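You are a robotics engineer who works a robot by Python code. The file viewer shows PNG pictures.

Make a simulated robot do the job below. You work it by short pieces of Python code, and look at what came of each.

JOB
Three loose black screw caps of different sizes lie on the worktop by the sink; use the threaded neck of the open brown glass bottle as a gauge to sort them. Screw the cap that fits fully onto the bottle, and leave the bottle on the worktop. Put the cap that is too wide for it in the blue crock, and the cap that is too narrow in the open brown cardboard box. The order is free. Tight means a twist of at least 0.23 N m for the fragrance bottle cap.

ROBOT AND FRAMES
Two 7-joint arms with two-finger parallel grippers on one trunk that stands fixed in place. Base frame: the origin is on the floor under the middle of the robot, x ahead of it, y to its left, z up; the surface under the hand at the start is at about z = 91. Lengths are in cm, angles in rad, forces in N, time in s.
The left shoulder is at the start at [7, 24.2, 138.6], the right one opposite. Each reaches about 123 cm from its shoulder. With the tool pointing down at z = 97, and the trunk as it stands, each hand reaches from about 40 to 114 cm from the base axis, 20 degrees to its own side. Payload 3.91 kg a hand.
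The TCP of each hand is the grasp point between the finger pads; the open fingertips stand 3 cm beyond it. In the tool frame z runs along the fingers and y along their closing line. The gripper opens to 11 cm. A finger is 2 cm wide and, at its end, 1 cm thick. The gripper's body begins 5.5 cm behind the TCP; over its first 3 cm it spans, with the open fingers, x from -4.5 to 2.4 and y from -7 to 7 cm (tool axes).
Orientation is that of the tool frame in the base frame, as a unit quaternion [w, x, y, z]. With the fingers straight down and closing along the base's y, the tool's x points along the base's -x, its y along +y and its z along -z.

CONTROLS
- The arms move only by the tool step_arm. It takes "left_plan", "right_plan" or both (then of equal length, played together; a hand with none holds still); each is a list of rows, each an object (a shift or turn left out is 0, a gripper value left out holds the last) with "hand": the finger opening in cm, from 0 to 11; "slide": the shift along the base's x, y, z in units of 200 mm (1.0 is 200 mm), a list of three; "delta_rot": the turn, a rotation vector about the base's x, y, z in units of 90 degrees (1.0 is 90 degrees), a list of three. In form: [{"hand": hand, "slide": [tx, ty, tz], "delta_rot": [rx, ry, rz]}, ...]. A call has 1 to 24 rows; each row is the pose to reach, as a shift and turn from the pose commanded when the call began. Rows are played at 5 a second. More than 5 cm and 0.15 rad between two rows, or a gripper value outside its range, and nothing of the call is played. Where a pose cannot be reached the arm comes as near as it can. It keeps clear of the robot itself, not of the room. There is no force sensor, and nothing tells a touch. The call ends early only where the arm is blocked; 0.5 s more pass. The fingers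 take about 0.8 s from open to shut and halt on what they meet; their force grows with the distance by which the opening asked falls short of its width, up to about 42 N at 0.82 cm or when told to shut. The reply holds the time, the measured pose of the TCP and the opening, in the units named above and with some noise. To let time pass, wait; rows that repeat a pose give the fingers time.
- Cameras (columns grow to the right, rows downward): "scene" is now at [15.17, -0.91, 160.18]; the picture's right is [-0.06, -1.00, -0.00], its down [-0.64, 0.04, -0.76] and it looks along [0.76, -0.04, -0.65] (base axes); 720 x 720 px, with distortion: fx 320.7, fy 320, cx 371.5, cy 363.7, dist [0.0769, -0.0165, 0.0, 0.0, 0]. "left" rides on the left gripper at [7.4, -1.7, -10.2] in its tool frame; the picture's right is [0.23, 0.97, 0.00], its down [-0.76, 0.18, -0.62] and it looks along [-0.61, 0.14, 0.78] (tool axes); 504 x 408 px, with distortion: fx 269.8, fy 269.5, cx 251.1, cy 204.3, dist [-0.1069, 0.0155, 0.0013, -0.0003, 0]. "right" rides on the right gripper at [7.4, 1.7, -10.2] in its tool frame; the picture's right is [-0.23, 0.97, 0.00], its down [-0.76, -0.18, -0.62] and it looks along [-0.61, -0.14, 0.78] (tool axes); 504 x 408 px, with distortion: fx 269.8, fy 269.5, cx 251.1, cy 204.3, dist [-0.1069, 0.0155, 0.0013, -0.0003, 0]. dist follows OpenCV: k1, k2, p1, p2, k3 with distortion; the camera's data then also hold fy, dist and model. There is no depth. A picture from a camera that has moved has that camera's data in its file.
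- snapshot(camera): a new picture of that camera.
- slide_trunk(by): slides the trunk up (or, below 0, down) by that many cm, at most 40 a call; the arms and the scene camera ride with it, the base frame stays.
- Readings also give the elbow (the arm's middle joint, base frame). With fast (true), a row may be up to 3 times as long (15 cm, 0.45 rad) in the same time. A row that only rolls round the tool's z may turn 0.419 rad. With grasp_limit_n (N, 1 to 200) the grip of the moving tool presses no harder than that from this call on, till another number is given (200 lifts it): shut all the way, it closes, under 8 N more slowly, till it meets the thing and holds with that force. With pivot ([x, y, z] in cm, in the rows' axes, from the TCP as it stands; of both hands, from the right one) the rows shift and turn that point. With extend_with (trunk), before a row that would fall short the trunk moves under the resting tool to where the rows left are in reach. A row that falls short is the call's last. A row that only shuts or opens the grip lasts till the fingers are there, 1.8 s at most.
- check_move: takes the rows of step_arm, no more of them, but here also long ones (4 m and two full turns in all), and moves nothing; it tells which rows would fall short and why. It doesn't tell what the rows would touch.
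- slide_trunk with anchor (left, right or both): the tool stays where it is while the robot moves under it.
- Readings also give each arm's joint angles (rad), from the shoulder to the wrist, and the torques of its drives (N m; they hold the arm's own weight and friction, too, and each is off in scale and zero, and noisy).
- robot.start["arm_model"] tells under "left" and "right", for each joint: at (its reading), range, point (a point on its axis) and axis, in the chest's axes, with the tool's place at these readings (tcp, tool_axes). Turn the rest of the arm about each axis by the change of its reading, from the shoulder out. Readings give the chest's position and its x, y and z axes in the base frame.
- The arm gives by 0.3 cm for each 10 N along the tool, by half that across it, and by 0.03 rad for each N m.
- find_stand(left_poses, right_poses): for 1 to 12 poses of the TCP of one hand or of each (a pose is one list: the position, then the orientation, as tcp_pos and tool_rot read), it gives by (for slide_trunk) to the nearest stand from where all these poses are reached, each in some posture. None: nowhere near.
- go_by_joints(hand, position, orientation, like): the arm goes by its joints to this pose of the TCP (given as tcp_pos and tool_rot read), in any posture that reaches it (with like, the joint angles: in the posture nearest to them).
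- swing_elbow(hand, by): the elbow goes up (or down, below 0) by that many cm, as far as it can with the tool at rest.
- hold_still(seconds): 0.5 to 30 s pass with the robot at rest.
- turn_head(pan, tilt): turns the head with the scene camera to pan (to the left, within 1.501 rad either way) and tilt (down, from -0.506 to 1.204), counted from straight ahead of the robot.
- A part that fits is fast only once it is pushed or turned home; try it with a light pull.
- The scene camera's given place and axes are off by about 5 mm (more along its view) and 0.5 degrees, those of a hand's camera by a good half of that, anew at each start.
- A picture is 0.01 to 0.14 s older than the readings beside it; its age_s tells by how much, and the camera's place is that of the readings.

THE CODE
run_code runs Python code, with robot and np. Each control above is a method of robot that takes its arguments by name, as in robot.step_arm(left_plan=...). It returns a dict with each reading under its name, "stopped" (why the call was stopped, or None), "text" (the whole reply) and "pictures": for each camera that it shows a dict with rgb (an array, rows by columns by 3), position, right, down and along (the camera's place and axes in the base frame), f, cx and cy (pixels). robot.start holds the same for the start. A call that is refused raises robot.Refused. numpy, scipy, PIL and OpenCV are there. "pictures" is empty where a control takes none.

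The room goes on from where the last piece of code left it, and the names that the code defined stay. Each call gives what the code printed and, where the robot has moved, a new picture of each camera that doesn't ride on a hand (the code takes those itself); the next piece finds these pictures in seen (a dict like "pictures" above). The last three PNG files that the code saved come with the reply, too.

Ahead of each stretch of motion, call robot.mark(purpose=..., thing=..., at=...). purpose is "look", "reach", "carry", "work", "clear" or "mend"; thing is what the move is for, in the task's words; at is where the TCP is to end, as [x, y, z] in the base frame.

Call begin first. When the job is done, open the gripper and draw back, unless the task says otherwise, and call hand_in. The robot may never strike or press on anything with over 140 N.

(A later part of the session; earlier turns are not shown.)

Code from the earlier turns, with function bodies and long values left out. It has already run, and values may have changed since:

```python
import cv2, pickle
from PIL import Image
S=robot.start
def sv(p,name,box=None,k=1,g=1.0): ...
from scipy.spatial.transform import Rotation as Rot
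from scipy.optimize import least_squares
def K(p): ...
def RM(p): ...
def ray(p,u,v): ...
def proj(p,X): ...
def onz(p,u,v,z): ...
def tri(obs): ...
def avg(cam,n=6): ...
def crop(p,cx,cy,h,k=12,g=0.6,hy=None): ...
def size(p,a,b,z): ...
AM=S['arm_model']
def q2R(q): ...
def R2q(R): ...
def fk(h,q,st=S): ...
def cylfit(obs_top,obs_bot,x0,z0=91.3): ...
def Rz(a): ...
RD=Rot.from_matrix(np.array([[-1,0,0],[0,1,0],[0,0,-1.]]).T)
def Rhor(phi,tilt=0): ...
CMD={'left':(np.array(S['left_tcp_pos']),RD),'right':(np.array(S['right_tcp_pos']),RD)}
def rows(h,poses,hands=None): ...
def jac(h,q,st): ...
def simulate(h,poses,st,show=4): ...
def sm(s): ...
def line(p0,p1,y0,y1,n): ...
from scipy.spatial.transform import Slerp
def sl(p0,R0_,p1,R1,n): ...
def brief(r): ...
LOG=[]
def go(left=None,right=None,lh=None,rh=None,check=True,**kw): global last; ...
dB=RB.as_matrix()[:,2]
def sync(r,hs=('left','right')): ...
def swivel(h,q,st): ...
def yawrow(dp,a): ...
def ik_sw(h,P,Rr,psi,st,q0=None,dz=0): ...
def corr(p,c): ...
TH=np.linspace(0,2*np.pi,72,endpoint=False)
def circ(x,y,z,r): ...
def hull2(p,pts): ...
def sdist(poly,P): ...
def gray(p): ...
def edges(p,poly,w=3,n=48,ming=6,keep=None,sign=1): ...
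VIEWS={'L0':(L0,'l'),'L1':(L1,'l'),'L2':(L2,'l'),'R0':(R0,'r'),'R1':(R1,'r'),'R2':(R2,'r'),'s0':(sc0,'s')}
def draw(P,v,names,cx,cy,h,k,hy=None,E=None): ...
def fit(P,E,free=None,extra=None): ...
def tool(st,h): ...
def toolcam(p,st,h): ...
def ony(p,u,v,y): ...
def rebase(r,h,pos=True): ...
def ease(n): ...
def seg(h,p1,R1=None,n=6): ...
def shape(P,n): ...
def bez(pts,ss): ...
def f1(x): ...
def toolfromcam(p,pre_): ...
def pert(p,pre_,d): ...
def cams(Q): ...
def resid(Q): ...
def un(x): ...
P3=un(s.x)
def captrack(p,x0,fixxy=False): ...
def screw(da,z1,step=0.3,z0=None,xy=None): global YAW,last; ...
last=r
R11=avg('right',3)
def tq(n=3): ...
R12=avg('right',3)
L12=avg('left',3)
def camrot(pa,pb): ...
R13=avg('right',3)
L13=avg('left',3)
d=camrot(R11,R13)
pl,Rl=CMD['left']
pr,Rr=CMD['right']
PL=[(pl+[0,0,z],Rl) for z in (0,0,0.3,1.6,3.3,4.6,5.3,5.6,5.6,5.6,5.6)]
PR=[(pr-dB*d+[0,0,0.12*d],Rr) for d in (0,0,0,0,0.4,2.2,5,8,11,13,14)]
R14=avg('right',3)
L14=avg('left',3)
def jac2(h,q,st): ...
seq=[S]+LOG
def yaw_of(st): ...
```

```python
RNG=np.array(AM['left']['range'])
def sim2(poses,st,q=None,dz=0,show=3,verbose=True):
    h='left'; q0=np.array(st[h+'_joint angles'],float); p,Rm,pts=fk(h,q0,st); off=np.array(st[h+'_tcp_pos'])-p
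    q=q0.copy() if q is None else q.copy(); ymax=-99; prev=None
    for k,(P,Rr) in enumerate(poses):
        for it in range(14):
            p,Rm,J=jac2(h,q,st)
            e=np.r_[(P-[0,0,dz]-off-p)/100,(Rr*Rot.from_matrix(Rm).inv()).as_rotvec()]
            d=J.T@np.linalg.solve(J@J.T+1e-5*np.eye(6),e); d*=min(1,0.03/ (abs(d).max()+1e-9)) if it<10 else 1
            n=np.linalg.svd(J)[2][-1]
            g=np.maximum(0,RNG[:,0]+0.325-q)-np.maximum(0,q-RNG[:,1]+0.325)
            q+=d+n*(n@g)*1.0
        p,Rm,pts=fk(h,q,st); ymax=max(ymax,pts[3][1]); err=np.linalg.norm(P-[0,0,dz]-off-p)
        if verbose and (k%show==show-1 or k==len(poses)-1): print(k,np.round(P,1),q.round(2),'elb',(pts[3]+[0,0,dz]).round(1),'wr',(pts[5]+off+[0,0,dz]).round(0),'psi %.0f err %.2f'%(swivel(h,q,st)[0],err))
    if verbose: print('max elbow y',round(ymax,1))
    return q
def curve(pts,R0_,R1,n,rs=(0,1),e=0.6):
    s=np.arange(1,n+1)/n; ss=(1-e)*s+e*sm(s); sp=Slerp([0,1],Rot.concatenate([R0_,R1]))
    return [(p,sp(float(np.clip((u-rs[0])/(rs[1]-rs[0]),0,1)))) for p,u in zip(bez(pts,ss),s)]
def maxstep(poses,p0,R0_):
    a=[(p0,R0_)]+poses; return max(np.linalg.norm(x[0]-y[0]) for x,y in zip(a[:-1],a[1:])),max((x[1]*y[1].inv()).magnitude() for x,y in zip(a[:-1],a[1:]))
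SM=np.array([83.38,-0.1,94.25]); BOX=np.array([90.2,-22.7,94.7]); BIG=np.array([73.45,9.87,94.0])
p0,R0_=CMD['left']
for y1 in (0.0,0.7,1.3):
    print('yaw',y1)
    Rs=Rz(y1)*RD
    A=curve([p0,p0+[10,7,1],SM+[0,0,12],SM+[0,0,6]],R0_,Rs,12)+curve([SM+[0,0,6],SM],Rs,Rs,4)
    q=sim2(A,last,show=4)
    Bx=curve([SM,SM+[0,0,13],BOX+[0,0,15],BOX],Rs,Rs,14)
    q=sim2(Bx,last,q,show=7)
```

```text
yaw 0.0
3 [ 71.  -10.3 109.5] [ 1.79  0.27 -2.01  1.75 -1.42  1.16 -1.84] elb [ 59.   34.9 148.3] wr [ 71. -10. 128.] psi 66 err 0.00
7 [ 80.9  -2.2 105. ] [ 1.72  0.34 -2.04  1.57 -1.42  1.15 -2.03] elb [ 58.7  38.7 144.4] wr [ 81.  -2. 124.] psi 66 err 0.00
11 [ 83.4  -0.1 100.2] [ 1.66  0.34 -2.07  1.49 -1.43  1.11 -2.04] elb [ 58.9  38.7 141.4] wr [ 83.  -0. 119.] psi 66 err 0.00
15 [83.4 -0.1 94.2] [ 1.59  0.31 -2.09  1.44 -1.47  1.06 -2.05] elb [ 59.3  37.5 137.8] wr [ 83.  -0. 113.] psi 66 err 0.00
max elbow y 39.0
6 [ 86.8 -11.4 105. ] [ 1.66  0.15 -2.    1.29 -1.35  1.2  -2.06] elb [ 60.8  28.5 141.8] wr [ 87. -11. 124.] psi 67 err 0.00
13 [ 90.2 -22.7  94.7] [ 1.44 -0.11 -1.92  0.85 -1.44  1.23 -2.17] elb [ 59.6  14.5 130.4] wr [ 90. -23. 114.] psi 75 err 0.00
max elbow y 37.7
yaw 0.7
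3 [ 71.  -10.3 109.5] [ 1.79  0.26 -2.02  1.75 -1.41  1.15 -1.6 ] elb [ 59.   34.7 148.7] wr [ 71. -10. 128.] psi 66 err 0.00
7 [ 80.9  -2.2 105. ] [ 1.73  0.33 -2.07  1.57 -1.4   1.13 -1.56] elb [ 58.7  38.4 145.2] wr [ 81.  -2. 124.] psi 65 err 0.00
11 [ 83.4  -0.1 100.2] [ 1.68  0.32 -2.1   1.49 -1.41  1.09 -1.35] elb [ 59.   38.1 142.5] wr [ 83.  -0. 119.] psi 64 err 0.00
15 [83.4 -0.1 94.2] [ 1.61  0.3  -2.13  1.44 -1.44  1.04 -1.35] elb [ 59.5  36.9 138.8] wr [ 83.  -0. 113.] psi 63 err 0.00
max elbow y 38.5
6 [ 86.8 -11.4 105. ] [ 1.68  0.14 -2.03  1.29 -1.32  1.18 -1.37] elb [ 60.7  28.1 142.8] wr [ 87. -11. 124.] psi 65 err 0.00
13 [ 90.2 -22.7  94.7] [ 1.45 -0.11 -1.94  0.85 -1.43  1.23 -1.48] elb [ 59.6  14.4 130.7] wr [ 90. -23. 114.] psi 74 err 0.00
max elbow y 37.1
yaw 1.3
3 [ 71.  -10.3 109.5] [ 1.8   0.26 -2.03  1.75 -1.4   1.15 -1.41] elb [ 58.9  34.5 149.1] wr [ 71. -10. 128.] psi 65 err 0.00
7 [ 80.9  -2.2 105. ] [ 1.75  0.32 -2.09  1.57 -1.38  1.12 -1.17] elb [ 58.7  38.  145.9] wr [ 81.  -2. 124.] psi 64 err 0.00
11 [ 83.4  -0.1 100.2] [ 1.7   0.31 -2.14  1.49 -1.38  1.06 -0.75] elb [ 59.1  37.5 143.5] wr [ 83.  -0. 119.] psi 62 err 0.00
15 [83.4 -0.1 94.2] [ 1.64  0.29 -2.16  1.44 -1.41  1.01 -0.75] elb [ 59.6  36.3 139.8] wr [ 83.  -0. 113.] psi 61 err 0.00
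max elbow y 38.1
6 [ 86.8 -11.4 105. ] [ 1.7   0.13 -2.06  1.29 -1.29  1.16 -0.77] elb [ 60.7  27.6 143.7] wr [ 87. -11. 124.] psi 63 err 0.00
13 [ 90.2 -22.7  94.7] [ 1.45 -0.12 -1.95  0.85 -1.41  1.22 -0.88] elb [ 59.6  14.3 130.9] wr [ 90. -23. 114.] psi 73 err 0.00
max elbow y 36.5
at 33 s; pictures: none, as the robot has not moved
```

```python
Rs=Rz(1.35)*RD
A=curve([p0,p0+[12,4,0],SM+[0,-2.5,8],SM+[0,0,5]],R0_,Rs,12,rs=(0,0.92))
print(maxstep(A,p0,R0_))
qA=sim2(A+curve([SM+[0,0,5],SM],Rs,Rs,4),last,show=4)
Bx=curve([SM,SM+[0,0,11],BOX+[0,0,14],BOX],Rs,Rs,14); qB=sim2(Bx,last,qA,verbose=False)
def Rtilt(yaw,t): return Rz(yaw)*RD*Rot.from_rotvec([0,-t,0])   # t>0: wrist leans to the camera's side
CROCK=np.array([109.7,38.2,103.0])
for yaw,t in ((1.57,0.45),(1.57,0.6),(1.9,0.5),(1.9,0.6),(1.2,0.6)):
    Rb=Rtilt(yaw,t); zb=Rb.as_matrix()[:,2]; print('yaw',yaw,'tilt',t,'z',zb.round(2))
    G=np.array([73.45,9.87,91.9])-2.3*zb
    Cc=curve([BOX,BOX+[0,0,16],G-16*zb,G],Rs,Rb,20,rs=(0.2,0.8))
    qC=sim2(Cc,last,qB,show=10)
    D=curve([G,G+[3,-2,14],[104,14,116],[109,30,116],CROCK+[0,0,11]],Rb,Rz(0.3)*RD,24,rs=(0.15,0.95))
    qD=sim2(D+curve([CROCK+[0,0,11],CROCK],D[-1][1],D[-1][1],4),last,qC,show=4)
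```

```text
(np.float64(3.713224861634993), 0.13586956521739155)
3 [ 71.9 -12.  108.3] [ 1.78  0.22 -2.03  1.7  -1.4   1.14 -1.35] elb [ 59.5  32.6 148.1] wr [ 72. -12. 127.] psi 65 err 0.00
7 [ 81.3  -3.8 102.7] [ 1.72  0.28 -2.1   1.53 -1.38  1.1  -1.04] elb [ 59.3  36.  144.6] wr [ 81.  -4. 122.] psi 63 err 0.00
11 [83.4 -0.1 99.2] [ 1.69  0.31 -2.15  1.48 -1.38  1.05 -0.7 ] elb [ 59.2  37.3 143. ] wr [ 83.  -0. 118.] psi 61 err 0.00
15 [83.4 -0.1 94.2] [ 1.64  0.29 -2.17  1.44 -1.41  1.01 -0.7 ] elb [ 59.6  36.3 139.9] wr [ 83.  -0. 113.] psi 61 err 0.00
max elbow y 37.3
yaw 1.57 tilt 0.45 z [ 0.    0.43 -0.9 ]
9 [ 81.8  -9.5 105.7] [ 1.67  0.15 -1.98  1.41 -1.49  1.4  -0.45] elb [ 60.7  28.9 142.5] wr [ 82. -14. 124.] psi 68 err 0.00
19 [73.4  8.9 94. ] [ 1.65  0.35 -2.21  1.69 -1.67  1.39 -0.21] elb [ 58.8  39.5 140.4] wr [ 73.   1. 111.] psi 61 err 0.00
max elbow y 39.5
3 [76.4  8.7 99.7] [ 1.71  0.36 -2.17  1.67 -1.62  1.43 -0.3 ] elb [ 58.4  40.  143.7] wr [ 76.   1. 117.] psi 61 err 0.00
7 [ 85.1  11.  107. ] [ 1.76  0.4  -2.11  1.54 -1.58  1.4  -0.76] elb [ 57.3  42.  146.5] wr [ 84.   4. 125.] psi 63 err 0.00
11 [ 96.8  17.4 112.5] [ 1.75  0.41 -2.05  1.25 -1.51  1.38 -1.33] elb [ 57.1  42.7 146.1] wr [ 95.  13. 131.] psi 65 err 0.00
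15 [105.4  26.3 114.8] [ 1.69  0.4  -1.98  0.91 -1.43  1.37 -1.91] elb [ 57.7  42.1 143.3] wr [104.  23. 134.] psi 69 err 0.00
19 [109.   34.1 114.7] [ 1.63  0.38 -1.91  0.63 -1.35  1.41 -2.43] elb [ 58.4  40.7 140.1] wr [108.  33. 134.] psi 72 err 0.00
23 [109.7  38.2 114. ] [ 1.57  0.34 -1.81  0.42 -1.35  1.47 -2.77] elb [ 59.   38.6 137.6] wr [110.  38. 133.] psi 77 err 0.00
27 [109.7  38.2 103. ] [ 1.42  0.2  -1.7   0.14 -1.44  1.41 -2.91] elb [ 59.9  31.4 130.2] wr [110.  38. 122.] psi -99 err 0.08
max elbow y 42.7
yaw 1.57 tilt 0.6 z [ 0.    0.56 -0.83]
9 [ 81.8 -10.5 105.2] [ 1.67  0.1  -2.01  1.37 -1.49  1.45 -0.45] elb [ 60.8  26.3 142.5] wr [ 82. -16. 123.] psi 67 err 0.00
19 [73.4  8.6 93.8] [ 1.65  0.28 -2.24  1.65 -1.67  1.51 -0.19] elb [ 59.7  35.9 140.3] wr [ 73.  -2. 109.] psi 59 err 0.00
max elbow y 35.9
3 [76.4  8.4 99.6] [ 1.71  0.29 -2.21  1.63 -1.63  1.54 -0.28] elb [ 59.3  36.5 143.7] wr [ 76.  -2. 115.] psi 59 err 0.00
7 [ 85.1  10.8 106.9] [ 1.77  0.35 -2.15  1.52 -1.61  1.47 -0.73] elb [ 58.1  39.5 147. ] wr [ 84.   2. 124.] psi 60 err 0.00
11 [ 96.8  17.3 112.4] [ 1.77  0.39 -2.08  1.25 -1.56  1.4  -1.3 ] elb [ 57.5  41.4 146.7] wr [ 95.  11. 130.] psi 63 err 0.00
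15 [105.4  26.3 114.8] [ 1.7   0.4  -2.    0.93 -1.47  1.36 -1.88] elb [ 57.8  41.8 143.8] wr [104.  22. 133.] psi 67 err 0.00
19 [109.   34.1 114.7] [ 1.63  0.38 -1.92  0.65 -1.36  1.4  -2.41] elb [ 58.3  40.9 140.4] wr [108.  33. 134.] psi 71 err 0.00
23 [109.7  38.2 114. ] [ 1.57  0.34 -1.81  0.42 -1.35  1.47 -2.77] elb [ 59.   38.6 137.6] wr [110.  38. 133.] psi 77 err 0.00
27 [109.7  38.2 103. ] [ 1.42  0.2  -1.7   0.14 -1.43  1.41 -2.91] elb [ 59.9  31.4 130.2] wr [110.  38. 122.] psi -99 err 0.08
max elbow y 41.8
yaw 1.9 tilt 0.5 z [-0.15  0.45 -0.88]
9 [ 82.9  -9.7 105.6] [ 1.66  0.13 -1.98  1.34 -1.44  1.45 -0.35] elb [ 60.8  27.5 141.7] wr [ 84. -14. 124.] psi 68 err 0.00
19 [73.8  8.8 93.9] [ 1.62  0.33 -2.19  1.6  -1.53  1.47 -0.  ] elb [ 59.1  38.4 139.2] wr [ 77.   0. 111.] psi 62 err 0.00
max elbow y 38.4
3 [76.7  8.6 99.7] [ 1.68  0.33 -2.15  1.58 -1.49  1.52 -0.09] elb [ 58.9  38.7 142.4] wr [ 79.   0. 116.] psi 62 err 0.00
7 [ 85.4  11.  107. ] [ 1.74  0.37 -2.1   1.46 -1.5   1.5  -0.58] elb [ 58.   40.3 145.5] wr [ 86.   4. 124.] psi 63 err 0.00
11 [ 96.9  17.4 112.5] [ 1.74  0.38 -2.04  1.19 -1.49  1.46 -1.18] elb [ 57.8  41.1 145.5] wr [ 97.  12. 131.] psi 65 err 0.00
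15 [105.5  26.3 114.8] [ 1.69  0.38 -1.97  0.88 -1.44  1.42 -1.81] elb [ 58.1  41.  143. ] wr [105.  23. 133.] psi 69 err 0.00
19 [109.   34.1 114.7] [ 1.62  0.37 -1.9   0.62 -1.37  1.42 -2.38] elb [ 58.5  40.3 140. ] wr [108.  33. 134.] psi 72 err 0.00
23 [109.7  38.2 114. ] [ 1.57  0.34 -1.79  0.42 -1.36  1.48 -2.77] elb [ 59.   38.6 137.5] wr [110.  38. 133.] psi 77 err 0.00
27 [109.7  38.2 103. ] [ 1.42  0.2  -1.69  0.14 -1.44  1.41 -2.91] elb [ 59.9  31.4 130.2] wr [110.  38. 122.] psi -98 err 0.08
max elbow y 41.1
yaw 1.9 tilt 0.6 z [-0.18  0.53 -0.83]
9 [ 83.1 -10.2 105.2] [ 1.65  0.09 -1.99  1.3  -1.43  1.49 -0.36] elb [ 60.9  25.7 141.5] wr [ 84. -16. 123.] psi 67 err 0.00
19 [73.9  8.6 93.8] [ 1.62  0.28 -2.21  1.56 -1.5   1.55 -0.01] elb [ 59.7  36.  139. ] wr [ 77.  -2. 109.] psi 60 err 0.00
max elbow y 36.0
3 [76.7  8.4 99.6] [ 1.68  0.29 -2.18  1.54 -1.47  1.59 -0.09] elb [ 59.5  36.4 142.4] wr [ 80.  -2. 115.] psi 60 err 0.00
7 [ 85.4  10.8 106.9] [ 1.75  0.33 -2.13  1.44 -1.51  1.55 -0.57] elb [ 58.6  38.5 145.8] wr [ 87.   2. 124.] psi 61 err 0.00
11 [ 96.9  17.3 112.4] [ 1.75  0.36 -2.07  1.19 -1.51  1.48 -1.18] elb [ 58.1  40.  145.9] wr [ 97.  11. 130.] psi 64 err 0.00
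15 [105.5  26.3 114.8] [ 1.69  0.37 -2.    0.89 -1.46  1.42 -1.8 ] elb [ 58.2  40.6 143.4] wr [105.  22. 133.] psi 67 err 0.00
19 [109.   34.1 114.7] [ 1.63  0.37 -1.91  0.63 -1.37  1.42 -2.37] elb [ 58.5  40.4 140.2] wr [108.  32. 134.] psi 71 err 0.00
23 [109.7  38.2 114. ] [ 1.57  0.34 -1.8   0.42 -1.36  1.48 -2.77] elb [ 59.   38.6 137.5] wr [110.  38. 133.] psi 77 err 0.00
27 [109.7  38.2 103. ] [ 1.42  0.2  -1.69  0.14 -1.44  1.41 -2.91] elb [ 59.9  31.4 130.2] wr [110.  38. 122.] psi -99 err 0.08
max elbow y 40.6
yaw 1.2 tilt 0.6 z [ 0.2   0.53 -0.83]
9 [ 80.4 -10.2 105.2] [ 1.7   0.13 -2.03  1.47 -1.56  1.4  -0.54] elb [ 60.7  27.6 143.7] wr [ 79. -15. 123.] psi 66 err 0.00
19 [73.   8.7 93.8] [ 1.65  0.31 -2.24  1.76 -1.89  1.46 -0.4 ] elb [ 59.2  37.8 140.4] wr [ 69.  -1. 109.] psi 60 err 0.00
max elbow y 37.8
3 [75.9  8.5 99.6] [ 1.72  0.33 -2.2   1.74 -1.84  1.48 -0.49] elb [ 58.8  38.6 143.9] wr [ 72.  -1. 115.] psi 60 err 0.00
7 [ 84.8  10.9 106.9] [ 1.78  0.39 -2.14  1.61 -1.75  1.39 -0.91] elb [ 57.3  41.9 147.2] wr [ 81.   3. 124.] psi 62 err 0.00
11 [ 96.7  17.3 112.4] [ 1.77  0.43 -2.07  1.32 -1.62  1.32 -1.45] elb [ 56.7  43.6 146.8] wr [ 93.  12. 130.] psi 65 err 0.00
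15 [105.4  26.3 114.8] [ 1.7   0.43 -1.98  0.98 -1.48  1.32 -1.99] elb [ 57.2  43.3 143.8] wr [103.  23. 133.] psi 68 err 0.00
19 [109.   34.1 114.7] [ 1.63  0.39 -1.91  0.67 -1.37  1.38 -2.46] elb [ 58.1  41.6 140.4] wr [108.  33. 134.] psi 72 err 0.00
23 [109.7  38.2 114. ] [ 1.57  0.34 -1.8   0.42 -1.36  1.48 -2.77] elb [ 59.   38.6 137.6] wr [110.  38. 133.] psi 77 err 0.00
27 [109.7  38.2 103. ] [ 1.42  0.2  -1.69  0.14 -1.44  1.41 -2.91] elb [ 59.9  31.4 130.2] wr [110.  38. 122.] psi -99 err 0.08
max elbow y 43.6
at 33 s; pictures: none, as the robot has not moved
```

```python
robot.mark(purpose='reach',thing='the too narrow black screw cap',at=[83.38,-0.1,94.25])
r=go(A,lh=np.linspace(5,4.4,12))
if r['stopped']: sync(r,('left',))
L15=avg('left',3); VIEWS['L15']=(L15,'l')
def locate(p,n,Pm=P3,w=3):
    q=corr(p,np.array(Pm['l'])); x=np.array(Pm[n][:2]);r_,h_=Pm[n][2:];z0=Pm['z0'][0]
    f=lambda y:hull2(q,np.r_[circ(y[0],y[1],z0,r_),circ(y[0],y[1],z0+h_,r_)])
    for ww in (w+2,w):
        e=edges(p,f(x),w=ww,n=60); s=least_squares(lambda y:sdist(f(y),e),x,loss='soft_l1',f_scale=0.3);x=s.x
    return x,np.median(abs(s.fun)),len(e)
print(locate(L15,'small'), toolfromcam(L15,'L')[0])
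Image.fromarray(draw(P3,'L15',['small'],250,160,90,6,hy=70)).save('b.png')
```

```text
t 36.2 stopped None
left [83.24, -0.1, 99.26] err [-0.14  0.    0.01] [ 0.     0.    -0.002] w 4.48 
   q [1.698, 0.305, -2.147, 1.491, -1.389, 1.045, -0.688] tq [59.49, 0.17, 21.34, -3.15, 0.4, -0.71, -0.26] elb [59.37, 37.54, 143.26]
right [54.44, -27.92, 101.02] err [0.13 0.24 0.09] [-0.     0.002 -0.   ] w 7.99 
   q [-0.286, 1.119, -0.272, 2.22, 2.456, -0.258, 1.511] tq [4.03, 29.57, 12.62, 11.03, 0.23, -0.22, -0.28] elb [3.61, -72.42, 114.09]
chest [1.06, -0.37, 138.41]
(array([83.40867167, -0.10253975]), np.float64(0.3897502441466991), 60) [83.27616141 -0.17755215 99.30259913]
at 36 s; pictures: scene, b.png
```

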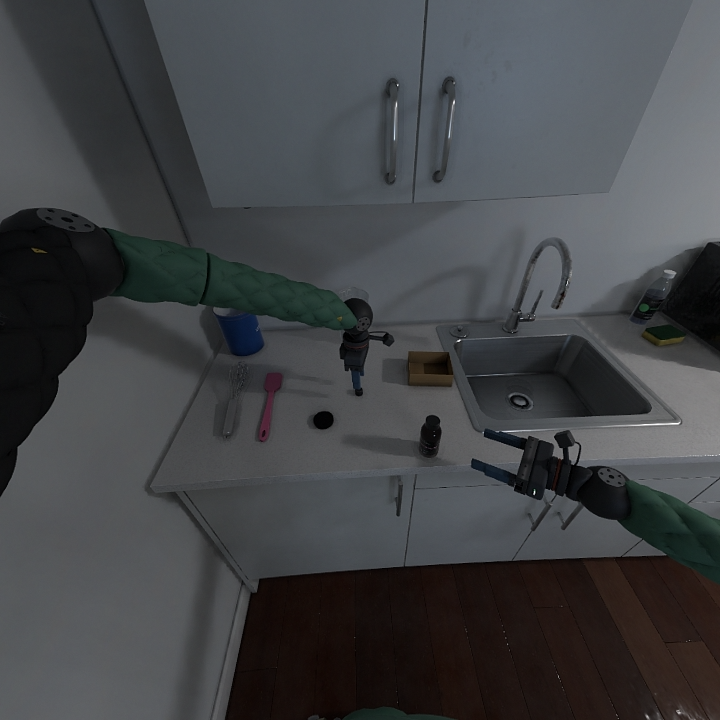

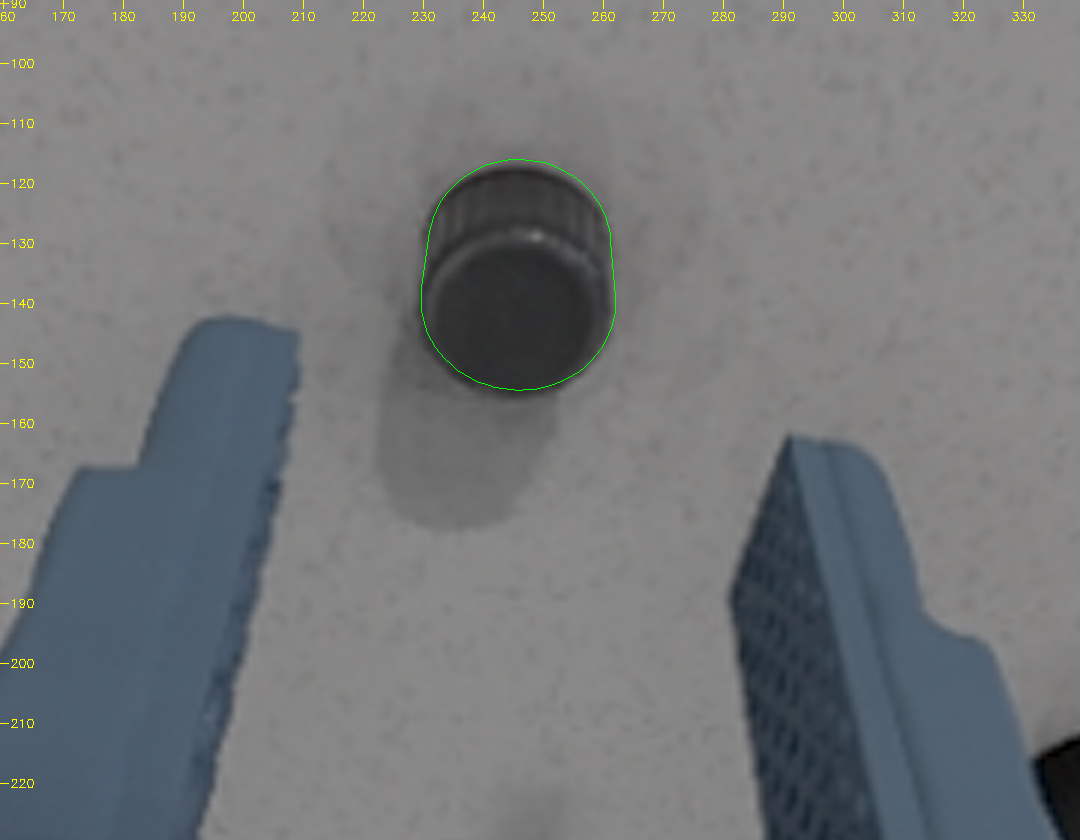

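```python
g=seg('left',[83.5,-0.05,94.25],n=5)
r=go(g+[g[-1]],lh=[4.4,4.2,4,3.8,3.8,0],grasp_limit_n=15)
L16=avg('left',3)
Image.fromarray(crop(L16,250,170,90,6,hy=70)).save('b.png')
```

```text
t 39.0 stopped None
left [83.49, -0.04, 94.37] err [-0.01  0.01  0.12] [ 0.004  0.001 -0.002] w 2.27 
   q [1.642, 0.283, -2.171, 1.445, -1.415, 1.005, -0.695] tq [57.1, -1.35, 19.56, -2.22, 0.48, -0.65, -0.18] elb [59.46, 36.32, 140.15]
right [54.42, -27.94, 101.03] err [0.11 0.22 0.1 ] [-0.     0.002  0.002] w 7.99 
   q [-0.284, 1.119, -0.272, 2.22, 2.456, -0.258, 1.511] tq [4.28, 30.11, 11.74, 10.47, 0.16, -0.22, -0.16] elb [3.61, -72.42, 114.09]
chest [1.02, -0.4, 138.38]
at 39 s; pictures: scene, b.png
```

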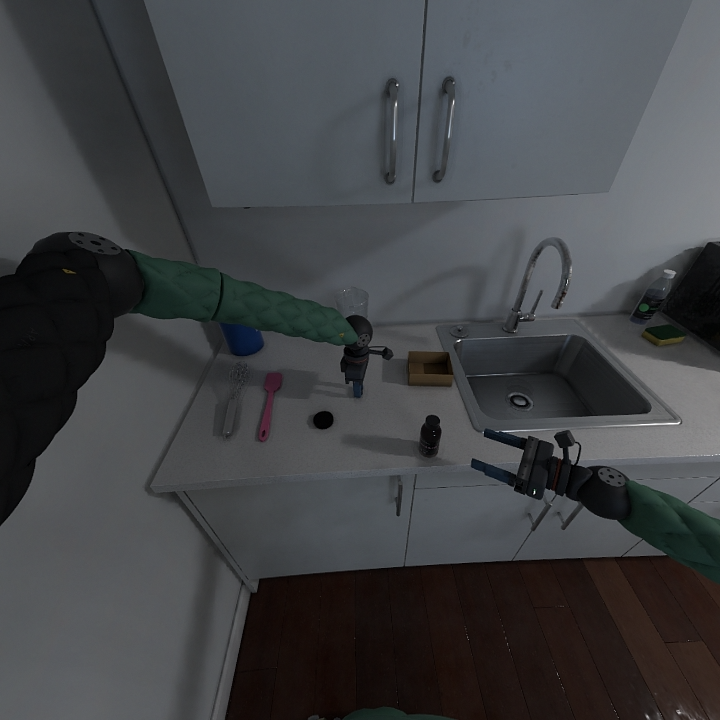

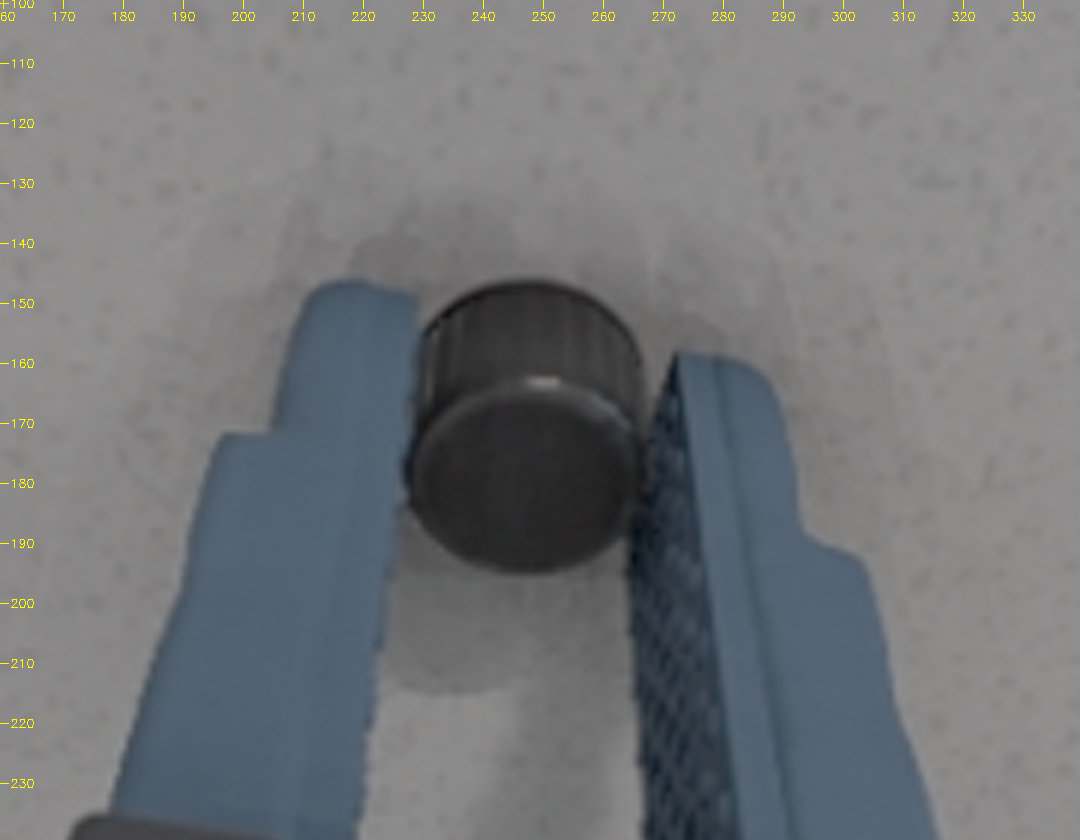

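```python
p0,R0_=CMD['left']; BOX=np.array([90.4,-22.8,94.75])
Bx=curve([p0,p0+[0,-1,11],BOX+[0,0,14],BOX],R0_,R0_,15,e=0.7)
print(maxstep(Bx,p0,R0_)); sim2(Bx,last,show=5)
robot.mark(purpose='carry',thing='the too narrow cap, into the brown cardboard box',at=[float(v) for v in BOX])
r=go(Bx)
L17=avg('left',3); sv(L17,'b.png',None,2,0.7)
```

```text
(np.float64(3.1445615133118556), 0.0)
4 [ 84.8  -4.9 101.5] [ 1.7   0.23 -2.11  1.41 -1.34  1.09 -0.7 ] elb [ 60.   33.4 143.5] wr [ 85.  -5. 121.] psi 62 err 0.00
9 [ 89.1 -18.6 102.6] [ 1.63 -0.02 -2.05  1.08 -1.27  1.18 -0.77] elb [ 60.8  19.7 140.2] wr [ 89. -19. 122.] psi 64 err 0.00
14 [ 90.4 -22.8  94.8] [ 1.44 -0.12 -1.92  0.85 -1.44  1.24 -0.83] elb [ 59.5  14.3 130.4] wr [ 90. -23. 114.] psi 75 err 0.00
max elbow y 36.4
t 42.5 stopped None
left [90.44, -22.68, 94.82] err [0.04 0.12 0.07] [-0.002 -0.001 -0.   ] w 0.0 
   q [1.501, -0.134, -2.056, 0.86, -1.304, 1.157, -0.831] tq [61.85, -1.9, 15.18, -4.38, 0.41, -0.73, -0.21] elb [59.68, 13.97, 133.4]
right [54.42, -27.95, 101.03] err [0.11 0.21 0.1 ] [-0.     0.002  0.002] w 7.99 
   q [-0.281, 1.119, -0.281, 2.222, 2.45, -0.253, 1.511] tq [4.16, 29.41, 12.34, 10.73, 0.22, -0.16, -0.28] elb [3.43, -72.46, 114.47]
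chest [1.14, -0.73, 138.73]
at 42 s; pictures: scene, b.png
```

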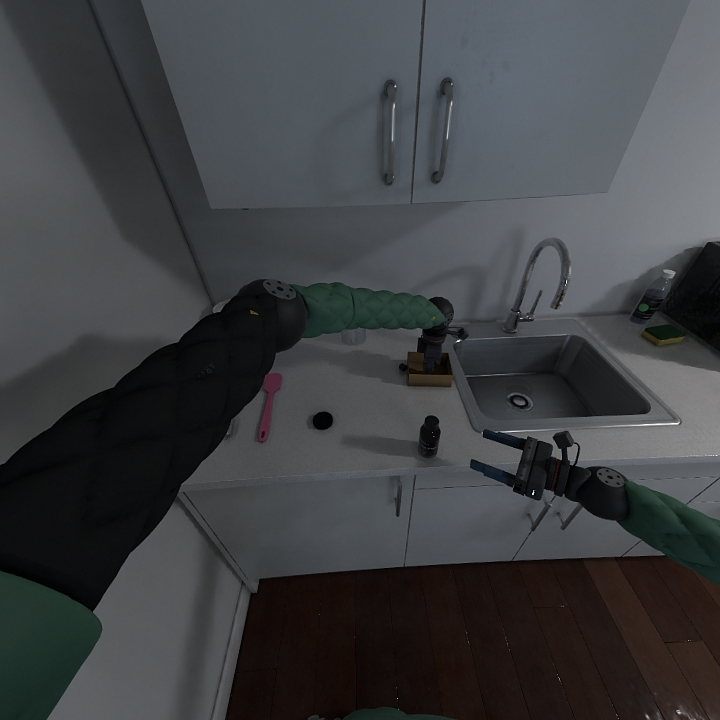

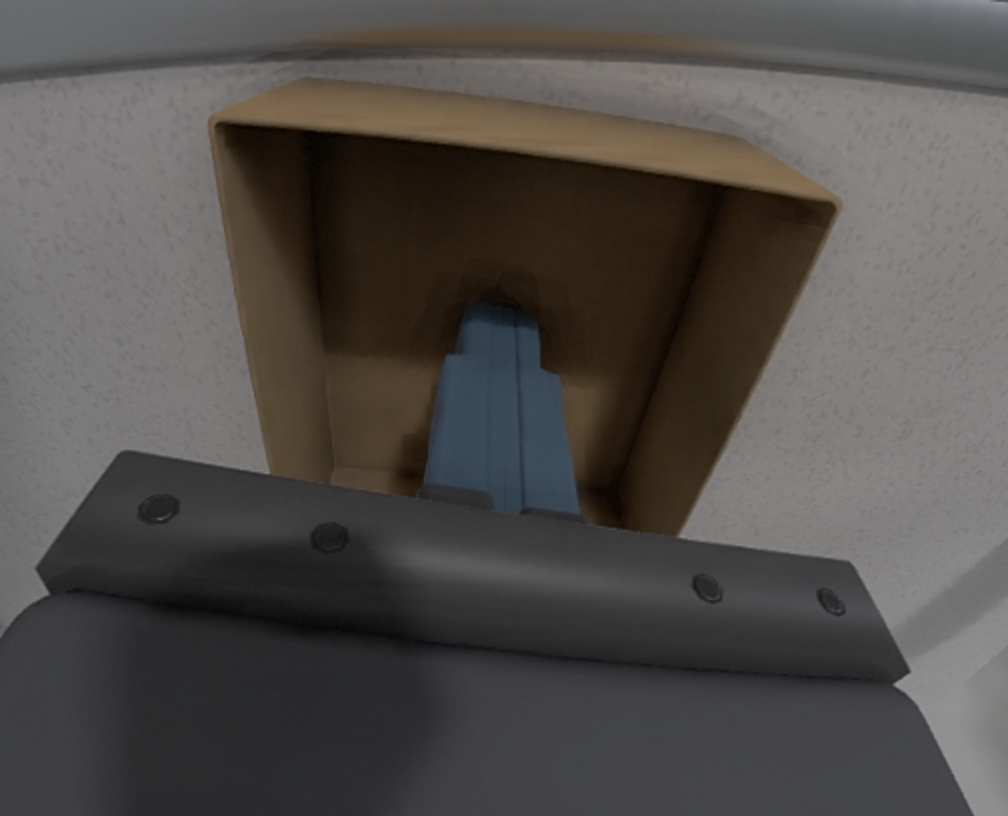

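```python
print(r['text'])
sc1=avg('scene',4); R17=avg('right',4)
Image.fromarray(crop(sc1,410,370,55,10,hy=40)).save('a.png')
Image.fromarray(crop(R17,410,65,94,6,hy=62)).save('b.png')
Image.fromarray(crop(R14,410,65,94,6,hy=62)).save('c.png')
```

```text
t: 42.5
left_tcp_pos: [90.44, -22.68, 94.82]
left_tool_rot: [0.0, -0.625, 0.781, -0.001]
left_grip_width: 0.0
left_joint angles: [1.501, -0.134, -2.056, 0.86, -1.304, 1.157, -0.831]
left_joint torques: [61.85, -1.9, 15.18, -4.38, 0.41, -0.73, -0.21]
left_elbow: [59.68, 13.97, 133.4]
right_tcp_pos: [54.42, -27.95, 101.03]
right_tool_rot: [-0.304, 0.67, 0.349, 0.581]
right_grip_width: 7.99
right_joint angles: [-0.281, 1.119, -0.281, 2.222, 2.45, -0.253, 1.511]
right_joint torques: [4.16, 29.41, 12.34, 10.73, 0.22, -0.16, -0.28]
right_elbow: [3.43, -72.46, 114.47]
left joints allow a turn about the tool's z of: [2.094, -4.014]
trunk travel left (down, up): [-83.0, 11.0]
chest position: [1.14, -0.73, 138.73]
chest axes: [[1.0, 0.0, -0.0083], [0.0, 1.0, 0.0052], [0.0083, -0.0052, 1.0]]
head pan, tilt: [-0.059, 0.693]
at 42 s; pictures: a.png, b.png, c.png
```

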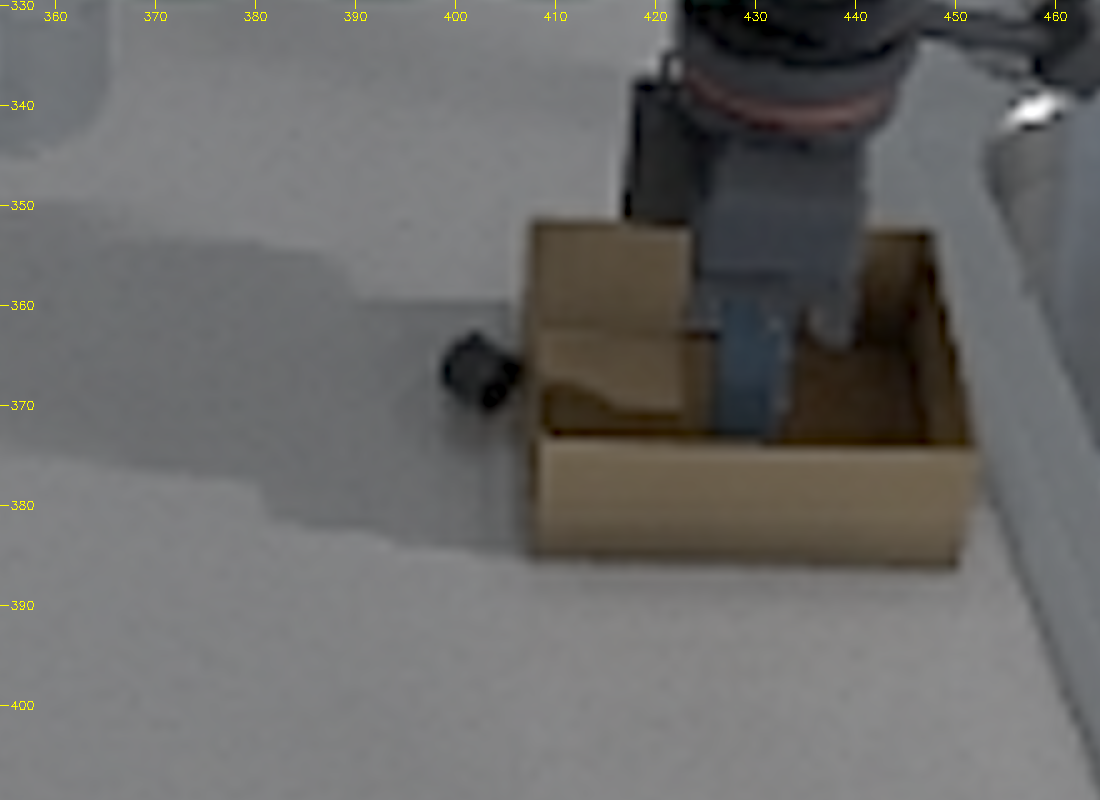

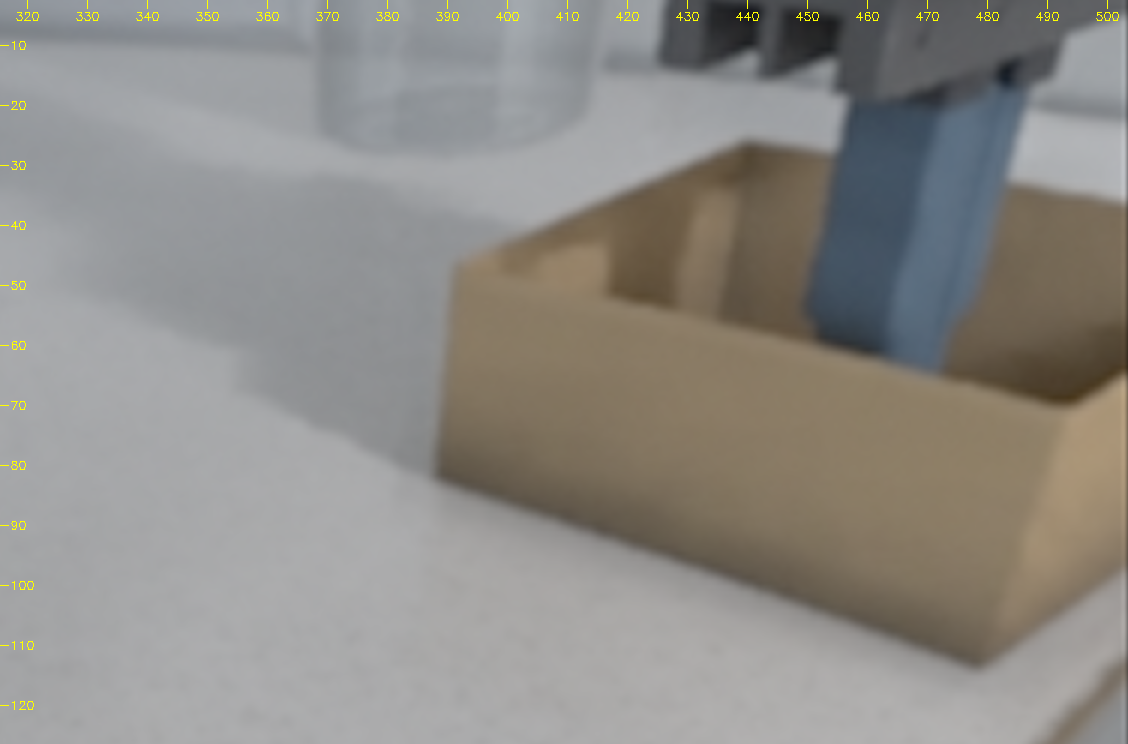

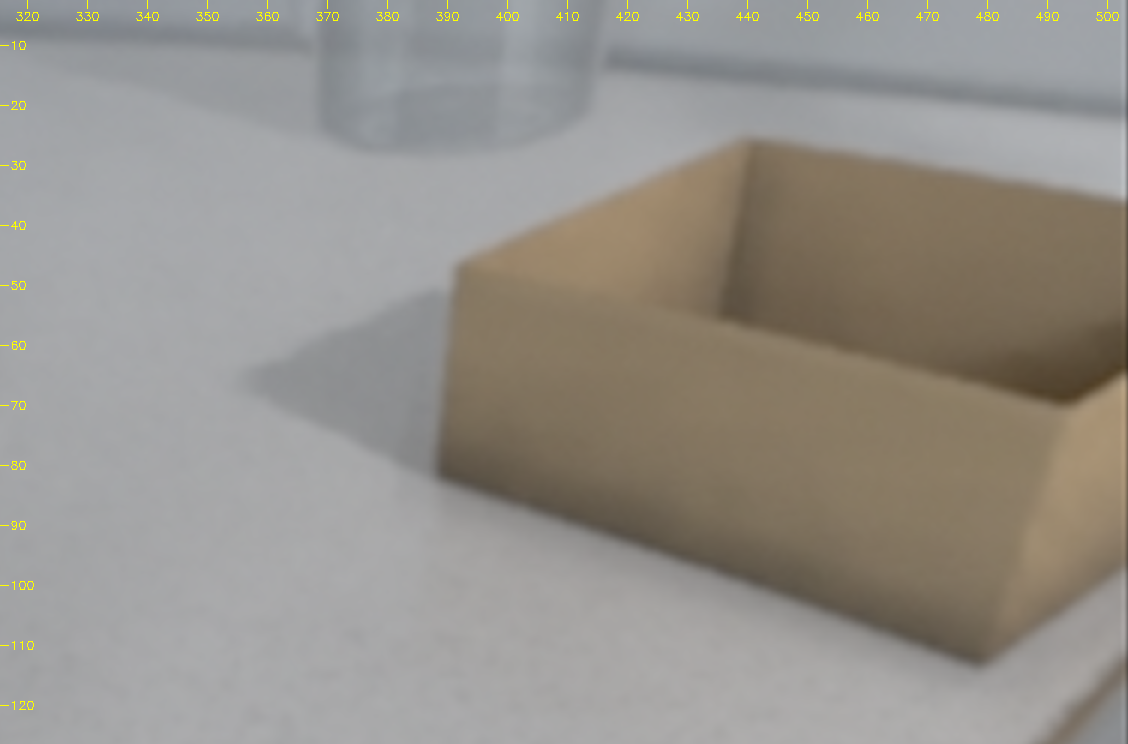

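```python
q=corr(sc1,np.array(P3['s']))
print(onz(q,402.4,366.6,92.3))
for n,uv,z in (('fl rim',(408.6,373.3),96.1),('bl rim',(407.7,351.5),96.1),('fl foot',(407.7,385.4),91.17),('fr rim',(452.3,374.3),96.1),('br rim',(447.7,352.7),96.1)): print(n,onz(q,*uv,z).round(2))
qL=corr(L17,np.array(P3['l'])); qR=corr(R17,np.array(P3['r']))
print('fr',tri([(qL,421.5,101),(qR,495,70.5)]))
print('fl',tri([(q,408.6,373.3),(qR,391,46.5)]), onz(qR,388,82.3,91.17),onz(qR,479,113.5,91.17))
for uv in ((104,60),(421.5,101),(134,236),(339,269)): print(onz(qL,*uv,96.1).round(2))
Image.fromarray(crop(sc1,402,367,12,36,g=0.45)).save('a.png')
```

```text
[ 93.39755331 -14.92858395  92.3       ]
fl rim [ 85.84 -15.57  96.1 ]
bl rim [ 96.33 -16.86  96.1 ]
fl foot [ 85.76 -15.57  91.17]
fr rim [ 84.42 -28.28  96.1 ]
br rim [ 94.67 -29.43  96.1 ]
fr (array([ 84.21, -28.35,  96.1 ]), [array([-0. ,  0.7]), array([0.2, 0.1])])
fl (array([ 85.66, -15.49,  96.13]), [array([-0.2,  0.4]), array([ 0.7, -0.7])]) [ 85.49959727 -15.54836895  91.17      ] [ 84.11747865 -28.26241727  91.17      ]
[ 95.08 -29.56  96.1 ]
[ 84.22 -28.38  96.1 ]
[ 96.06 -21.53  96.1 ]
[ 85.27 -19.03  96.1 ]
at 42 s; pictures: a.png
```

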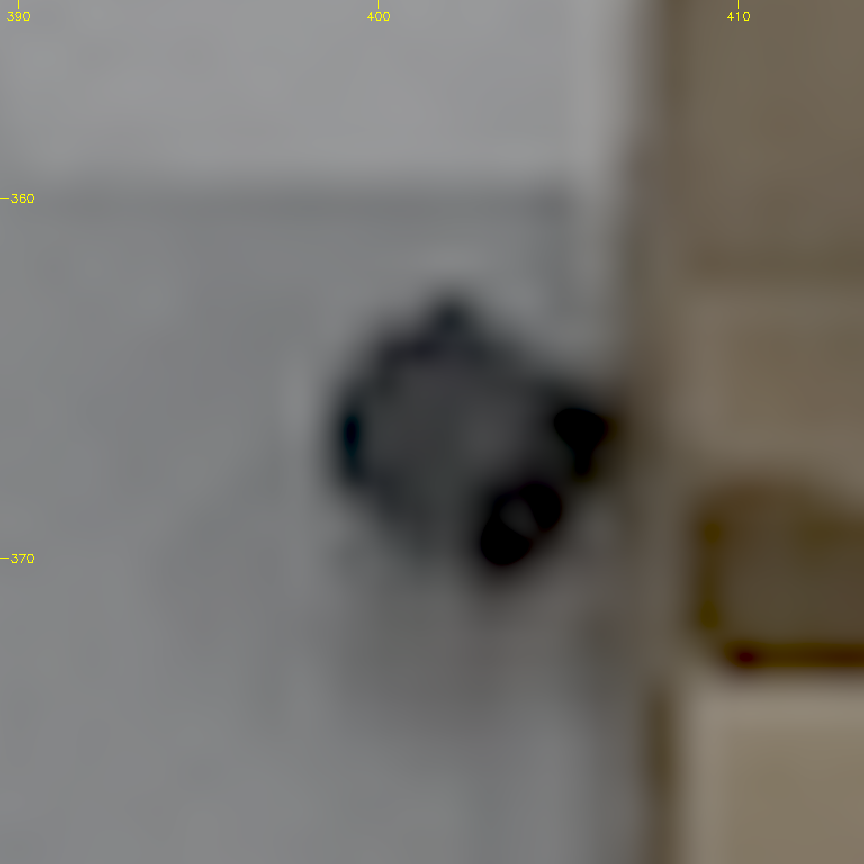

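```python
p0,R0_=CMD['left']; H=np.array([93.3,-12.2,100.8])
M1=curve([p0,p0+[0,0,8],[92.3,-18,104.5],H],R0_,Rz(1.45)*RD,10,e=0.6)
print(np.round([p for p,_ in M1],1)); sim2(M1,last,show=5)
robot.mark(purpose='mend',thing='the too narrow cap, fallen beside the box',at=[93.4,-14.9,94.3])
r=go(M1,lh=[0,0.5,1.5,2.5,3.5,4.5,4.5,4.5,4.5,4.5])
st18=r
L18=avg('left',4); sv(L18,'b.png',None,2,0.7)
Image.fromarray(crop(L18,250,85,50,10,g=0.5)).save('c.png')
```

```text
[[ 90.4 -22.8  96.1]
 [ 90.5 -22.5  97.8]
 [ 90.7 -22.   99.6]
 [ 91.  -21.  101.1]
 [ 91.5 -19.7 102.2]
 [ 92.  -18.1 102.6]
 [ 92.4 -16.3 102.5]
 [ 92.8 -14.6 102. ]
 [ 93.1 -13.2 101.4]
 [ 93.3 -12.2 100.8]]
4 [ 91.5 -19.7 102.2] [ 1.55 -0.04 -1.93  0.96 -1.38  1.27 -0.77] elb [ 60.8  18.1 136.4] wr [ 91. -20. 121.] psi 72 err 0.00
9 [ 93.3 -12.2 100.8] [ 1.55  0.06 -1.94  1.01 -1.38  1.24 -0.77] elb [ 61.1  23.8 136.3] wr [ 93. -12. 120.] psi 71 err 0.00
max elbow y 23.8
t 45.1 stopped None
left [93.47, -12.19, 100.77] err [ 0.17  0.01 -0.03] [ 0.     0.    -0.005] w 4.49 
   q [1.6, 0.042, -2.051, 1.023, -1.286, 1.176, -0.777] tq [62.25, -0.06, 18.43, -4.75, 0.34, -0.5, -0.18] elb [61.32, 23.17, 138.55]
right [54.42, -27.96, 101.01] err [0.11 0.2  0.08] [-0.001  0.005  0.002] w 7.99 
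   q [-0.284, 1.117, -0.276, 2.22, 2.452, -0.257, 1.511] tq [4.29, 30.8, 11.61, 11.43, 0.04, -0.06, -0.19] elb [3.51, -72.3, 114.03]
chest [1.08, -0.52, 138.52]
at 45 s; pictures: scene, b.png, c.png
```

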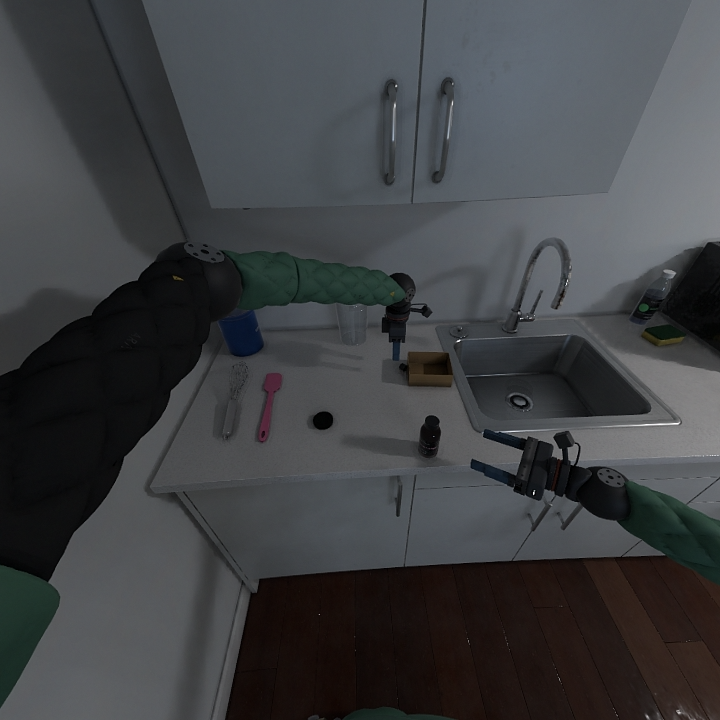

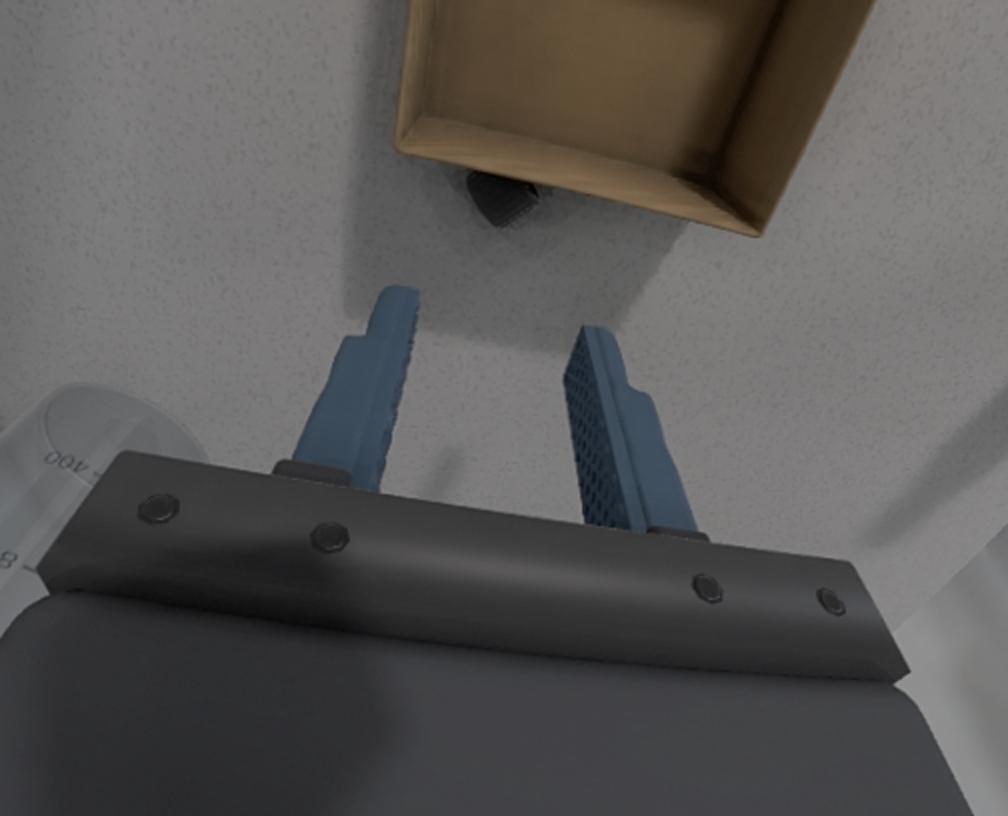

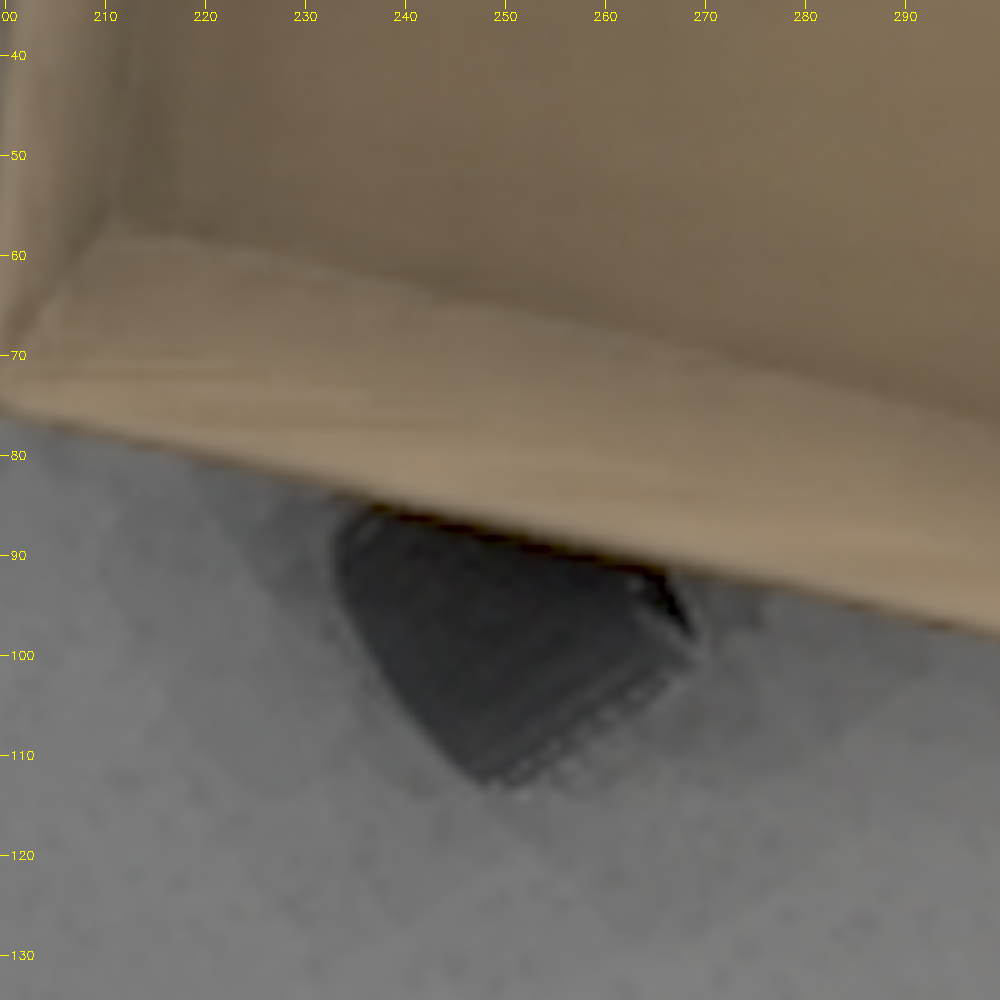

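```python
qL=corr(L18,np.array(P3['l']))
w1=onz(qL,198.5,75.5,96.1);w2=onz(qL,381,118.5,96.1);w3=onz(qL,250,88,96.1);print(w1,w2,w3)
wd=(w1-w2)[:2];wd/=np.linalg.norm(wd);wn=np.array([-wd[1],wd[0]]);print('wall dir deg',np.degrees(np.arctan2(wd[1],wd[0])),wn)
def lying(x,y,al,r=1.13,h=1.62,z0=91.17):
    a=np.array([np.cos(al),np.sin(al),0]);b=np.array([-np.sin(al),np.cos(al),0]);c=np.array([x,y,z0+r])
    ring=lambda s,rr:c+s*a+rr*(np.cos(TH)[:,None]*b+np.sin(TH)[:,None]*np.array([0,0,1.]))
    return np.r_[ring(-h/2,r),ring(h/2-0.15,r-0.03),ring(h/2,r-0.15)]
eL=np.array([(233,88),(233.3,93),(237,100.5),(242,108),(248,113.3),(252,113.3),(258,109.5),(264,105),(269.3,100.7),(268,95),(235,86)])
for al0 in (0.7,):
    s=least_squares(lambda x:sdist(hull2(qL,lying(x[0],x[1],x[2],h=x[3])),eL),[93.4,-14.9,al0,1.6],loss='soft_l1');print(s.x,np.degrees(s.x[2]),s.fun.round(1))
cx_,cy_,al,hh=s.x; print('centre from wall',(s.x[:2]-w1[:2])@wn, 'min',((lying(cx_,cy_,al,h=hh)[:,:2]-w1[:2])@wn).min())
im=crop(L18,250,95,40,12,g=0.5); cv2.polylines(im,[np.round((hull2(qL,lying(cx_,cy_,al,h=hh))-[210,55])*12+5.5).astype(np.int32)],True,(0,255,0),1); Image.fromarray(im).save('a.png')
print(toolfromcam(L18,'L')[0],CMD['left'][0])
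sv(L16,'b.png',(200,130,300,220),10,0.5)
```

```text
[ 96.40696801 -16.56348701  96.1       ] [ 85.6538904  -15.39067016  96.1       ] [ 93.59270964 -16.16878508  96.1       ]
wall dir deg -6.224532884040109 [0.10842502 0.99410463]
[ 93.38826655 -14.7172607    0.73920463   1.66493656] 42.35330566828247 [ 0.  -0.3 -0.1  0.3  0.1 -0.1  0.1 -0.2 -0.5  0.5 -0.2]
centre from wall 1.5080393571055637 min 0.13619846403310143
[ 93.35199135 -12.18812334 100.80339867] [ 93.3 -12.2 100.8]
at 45 s; pictures: a.png, b.png
```

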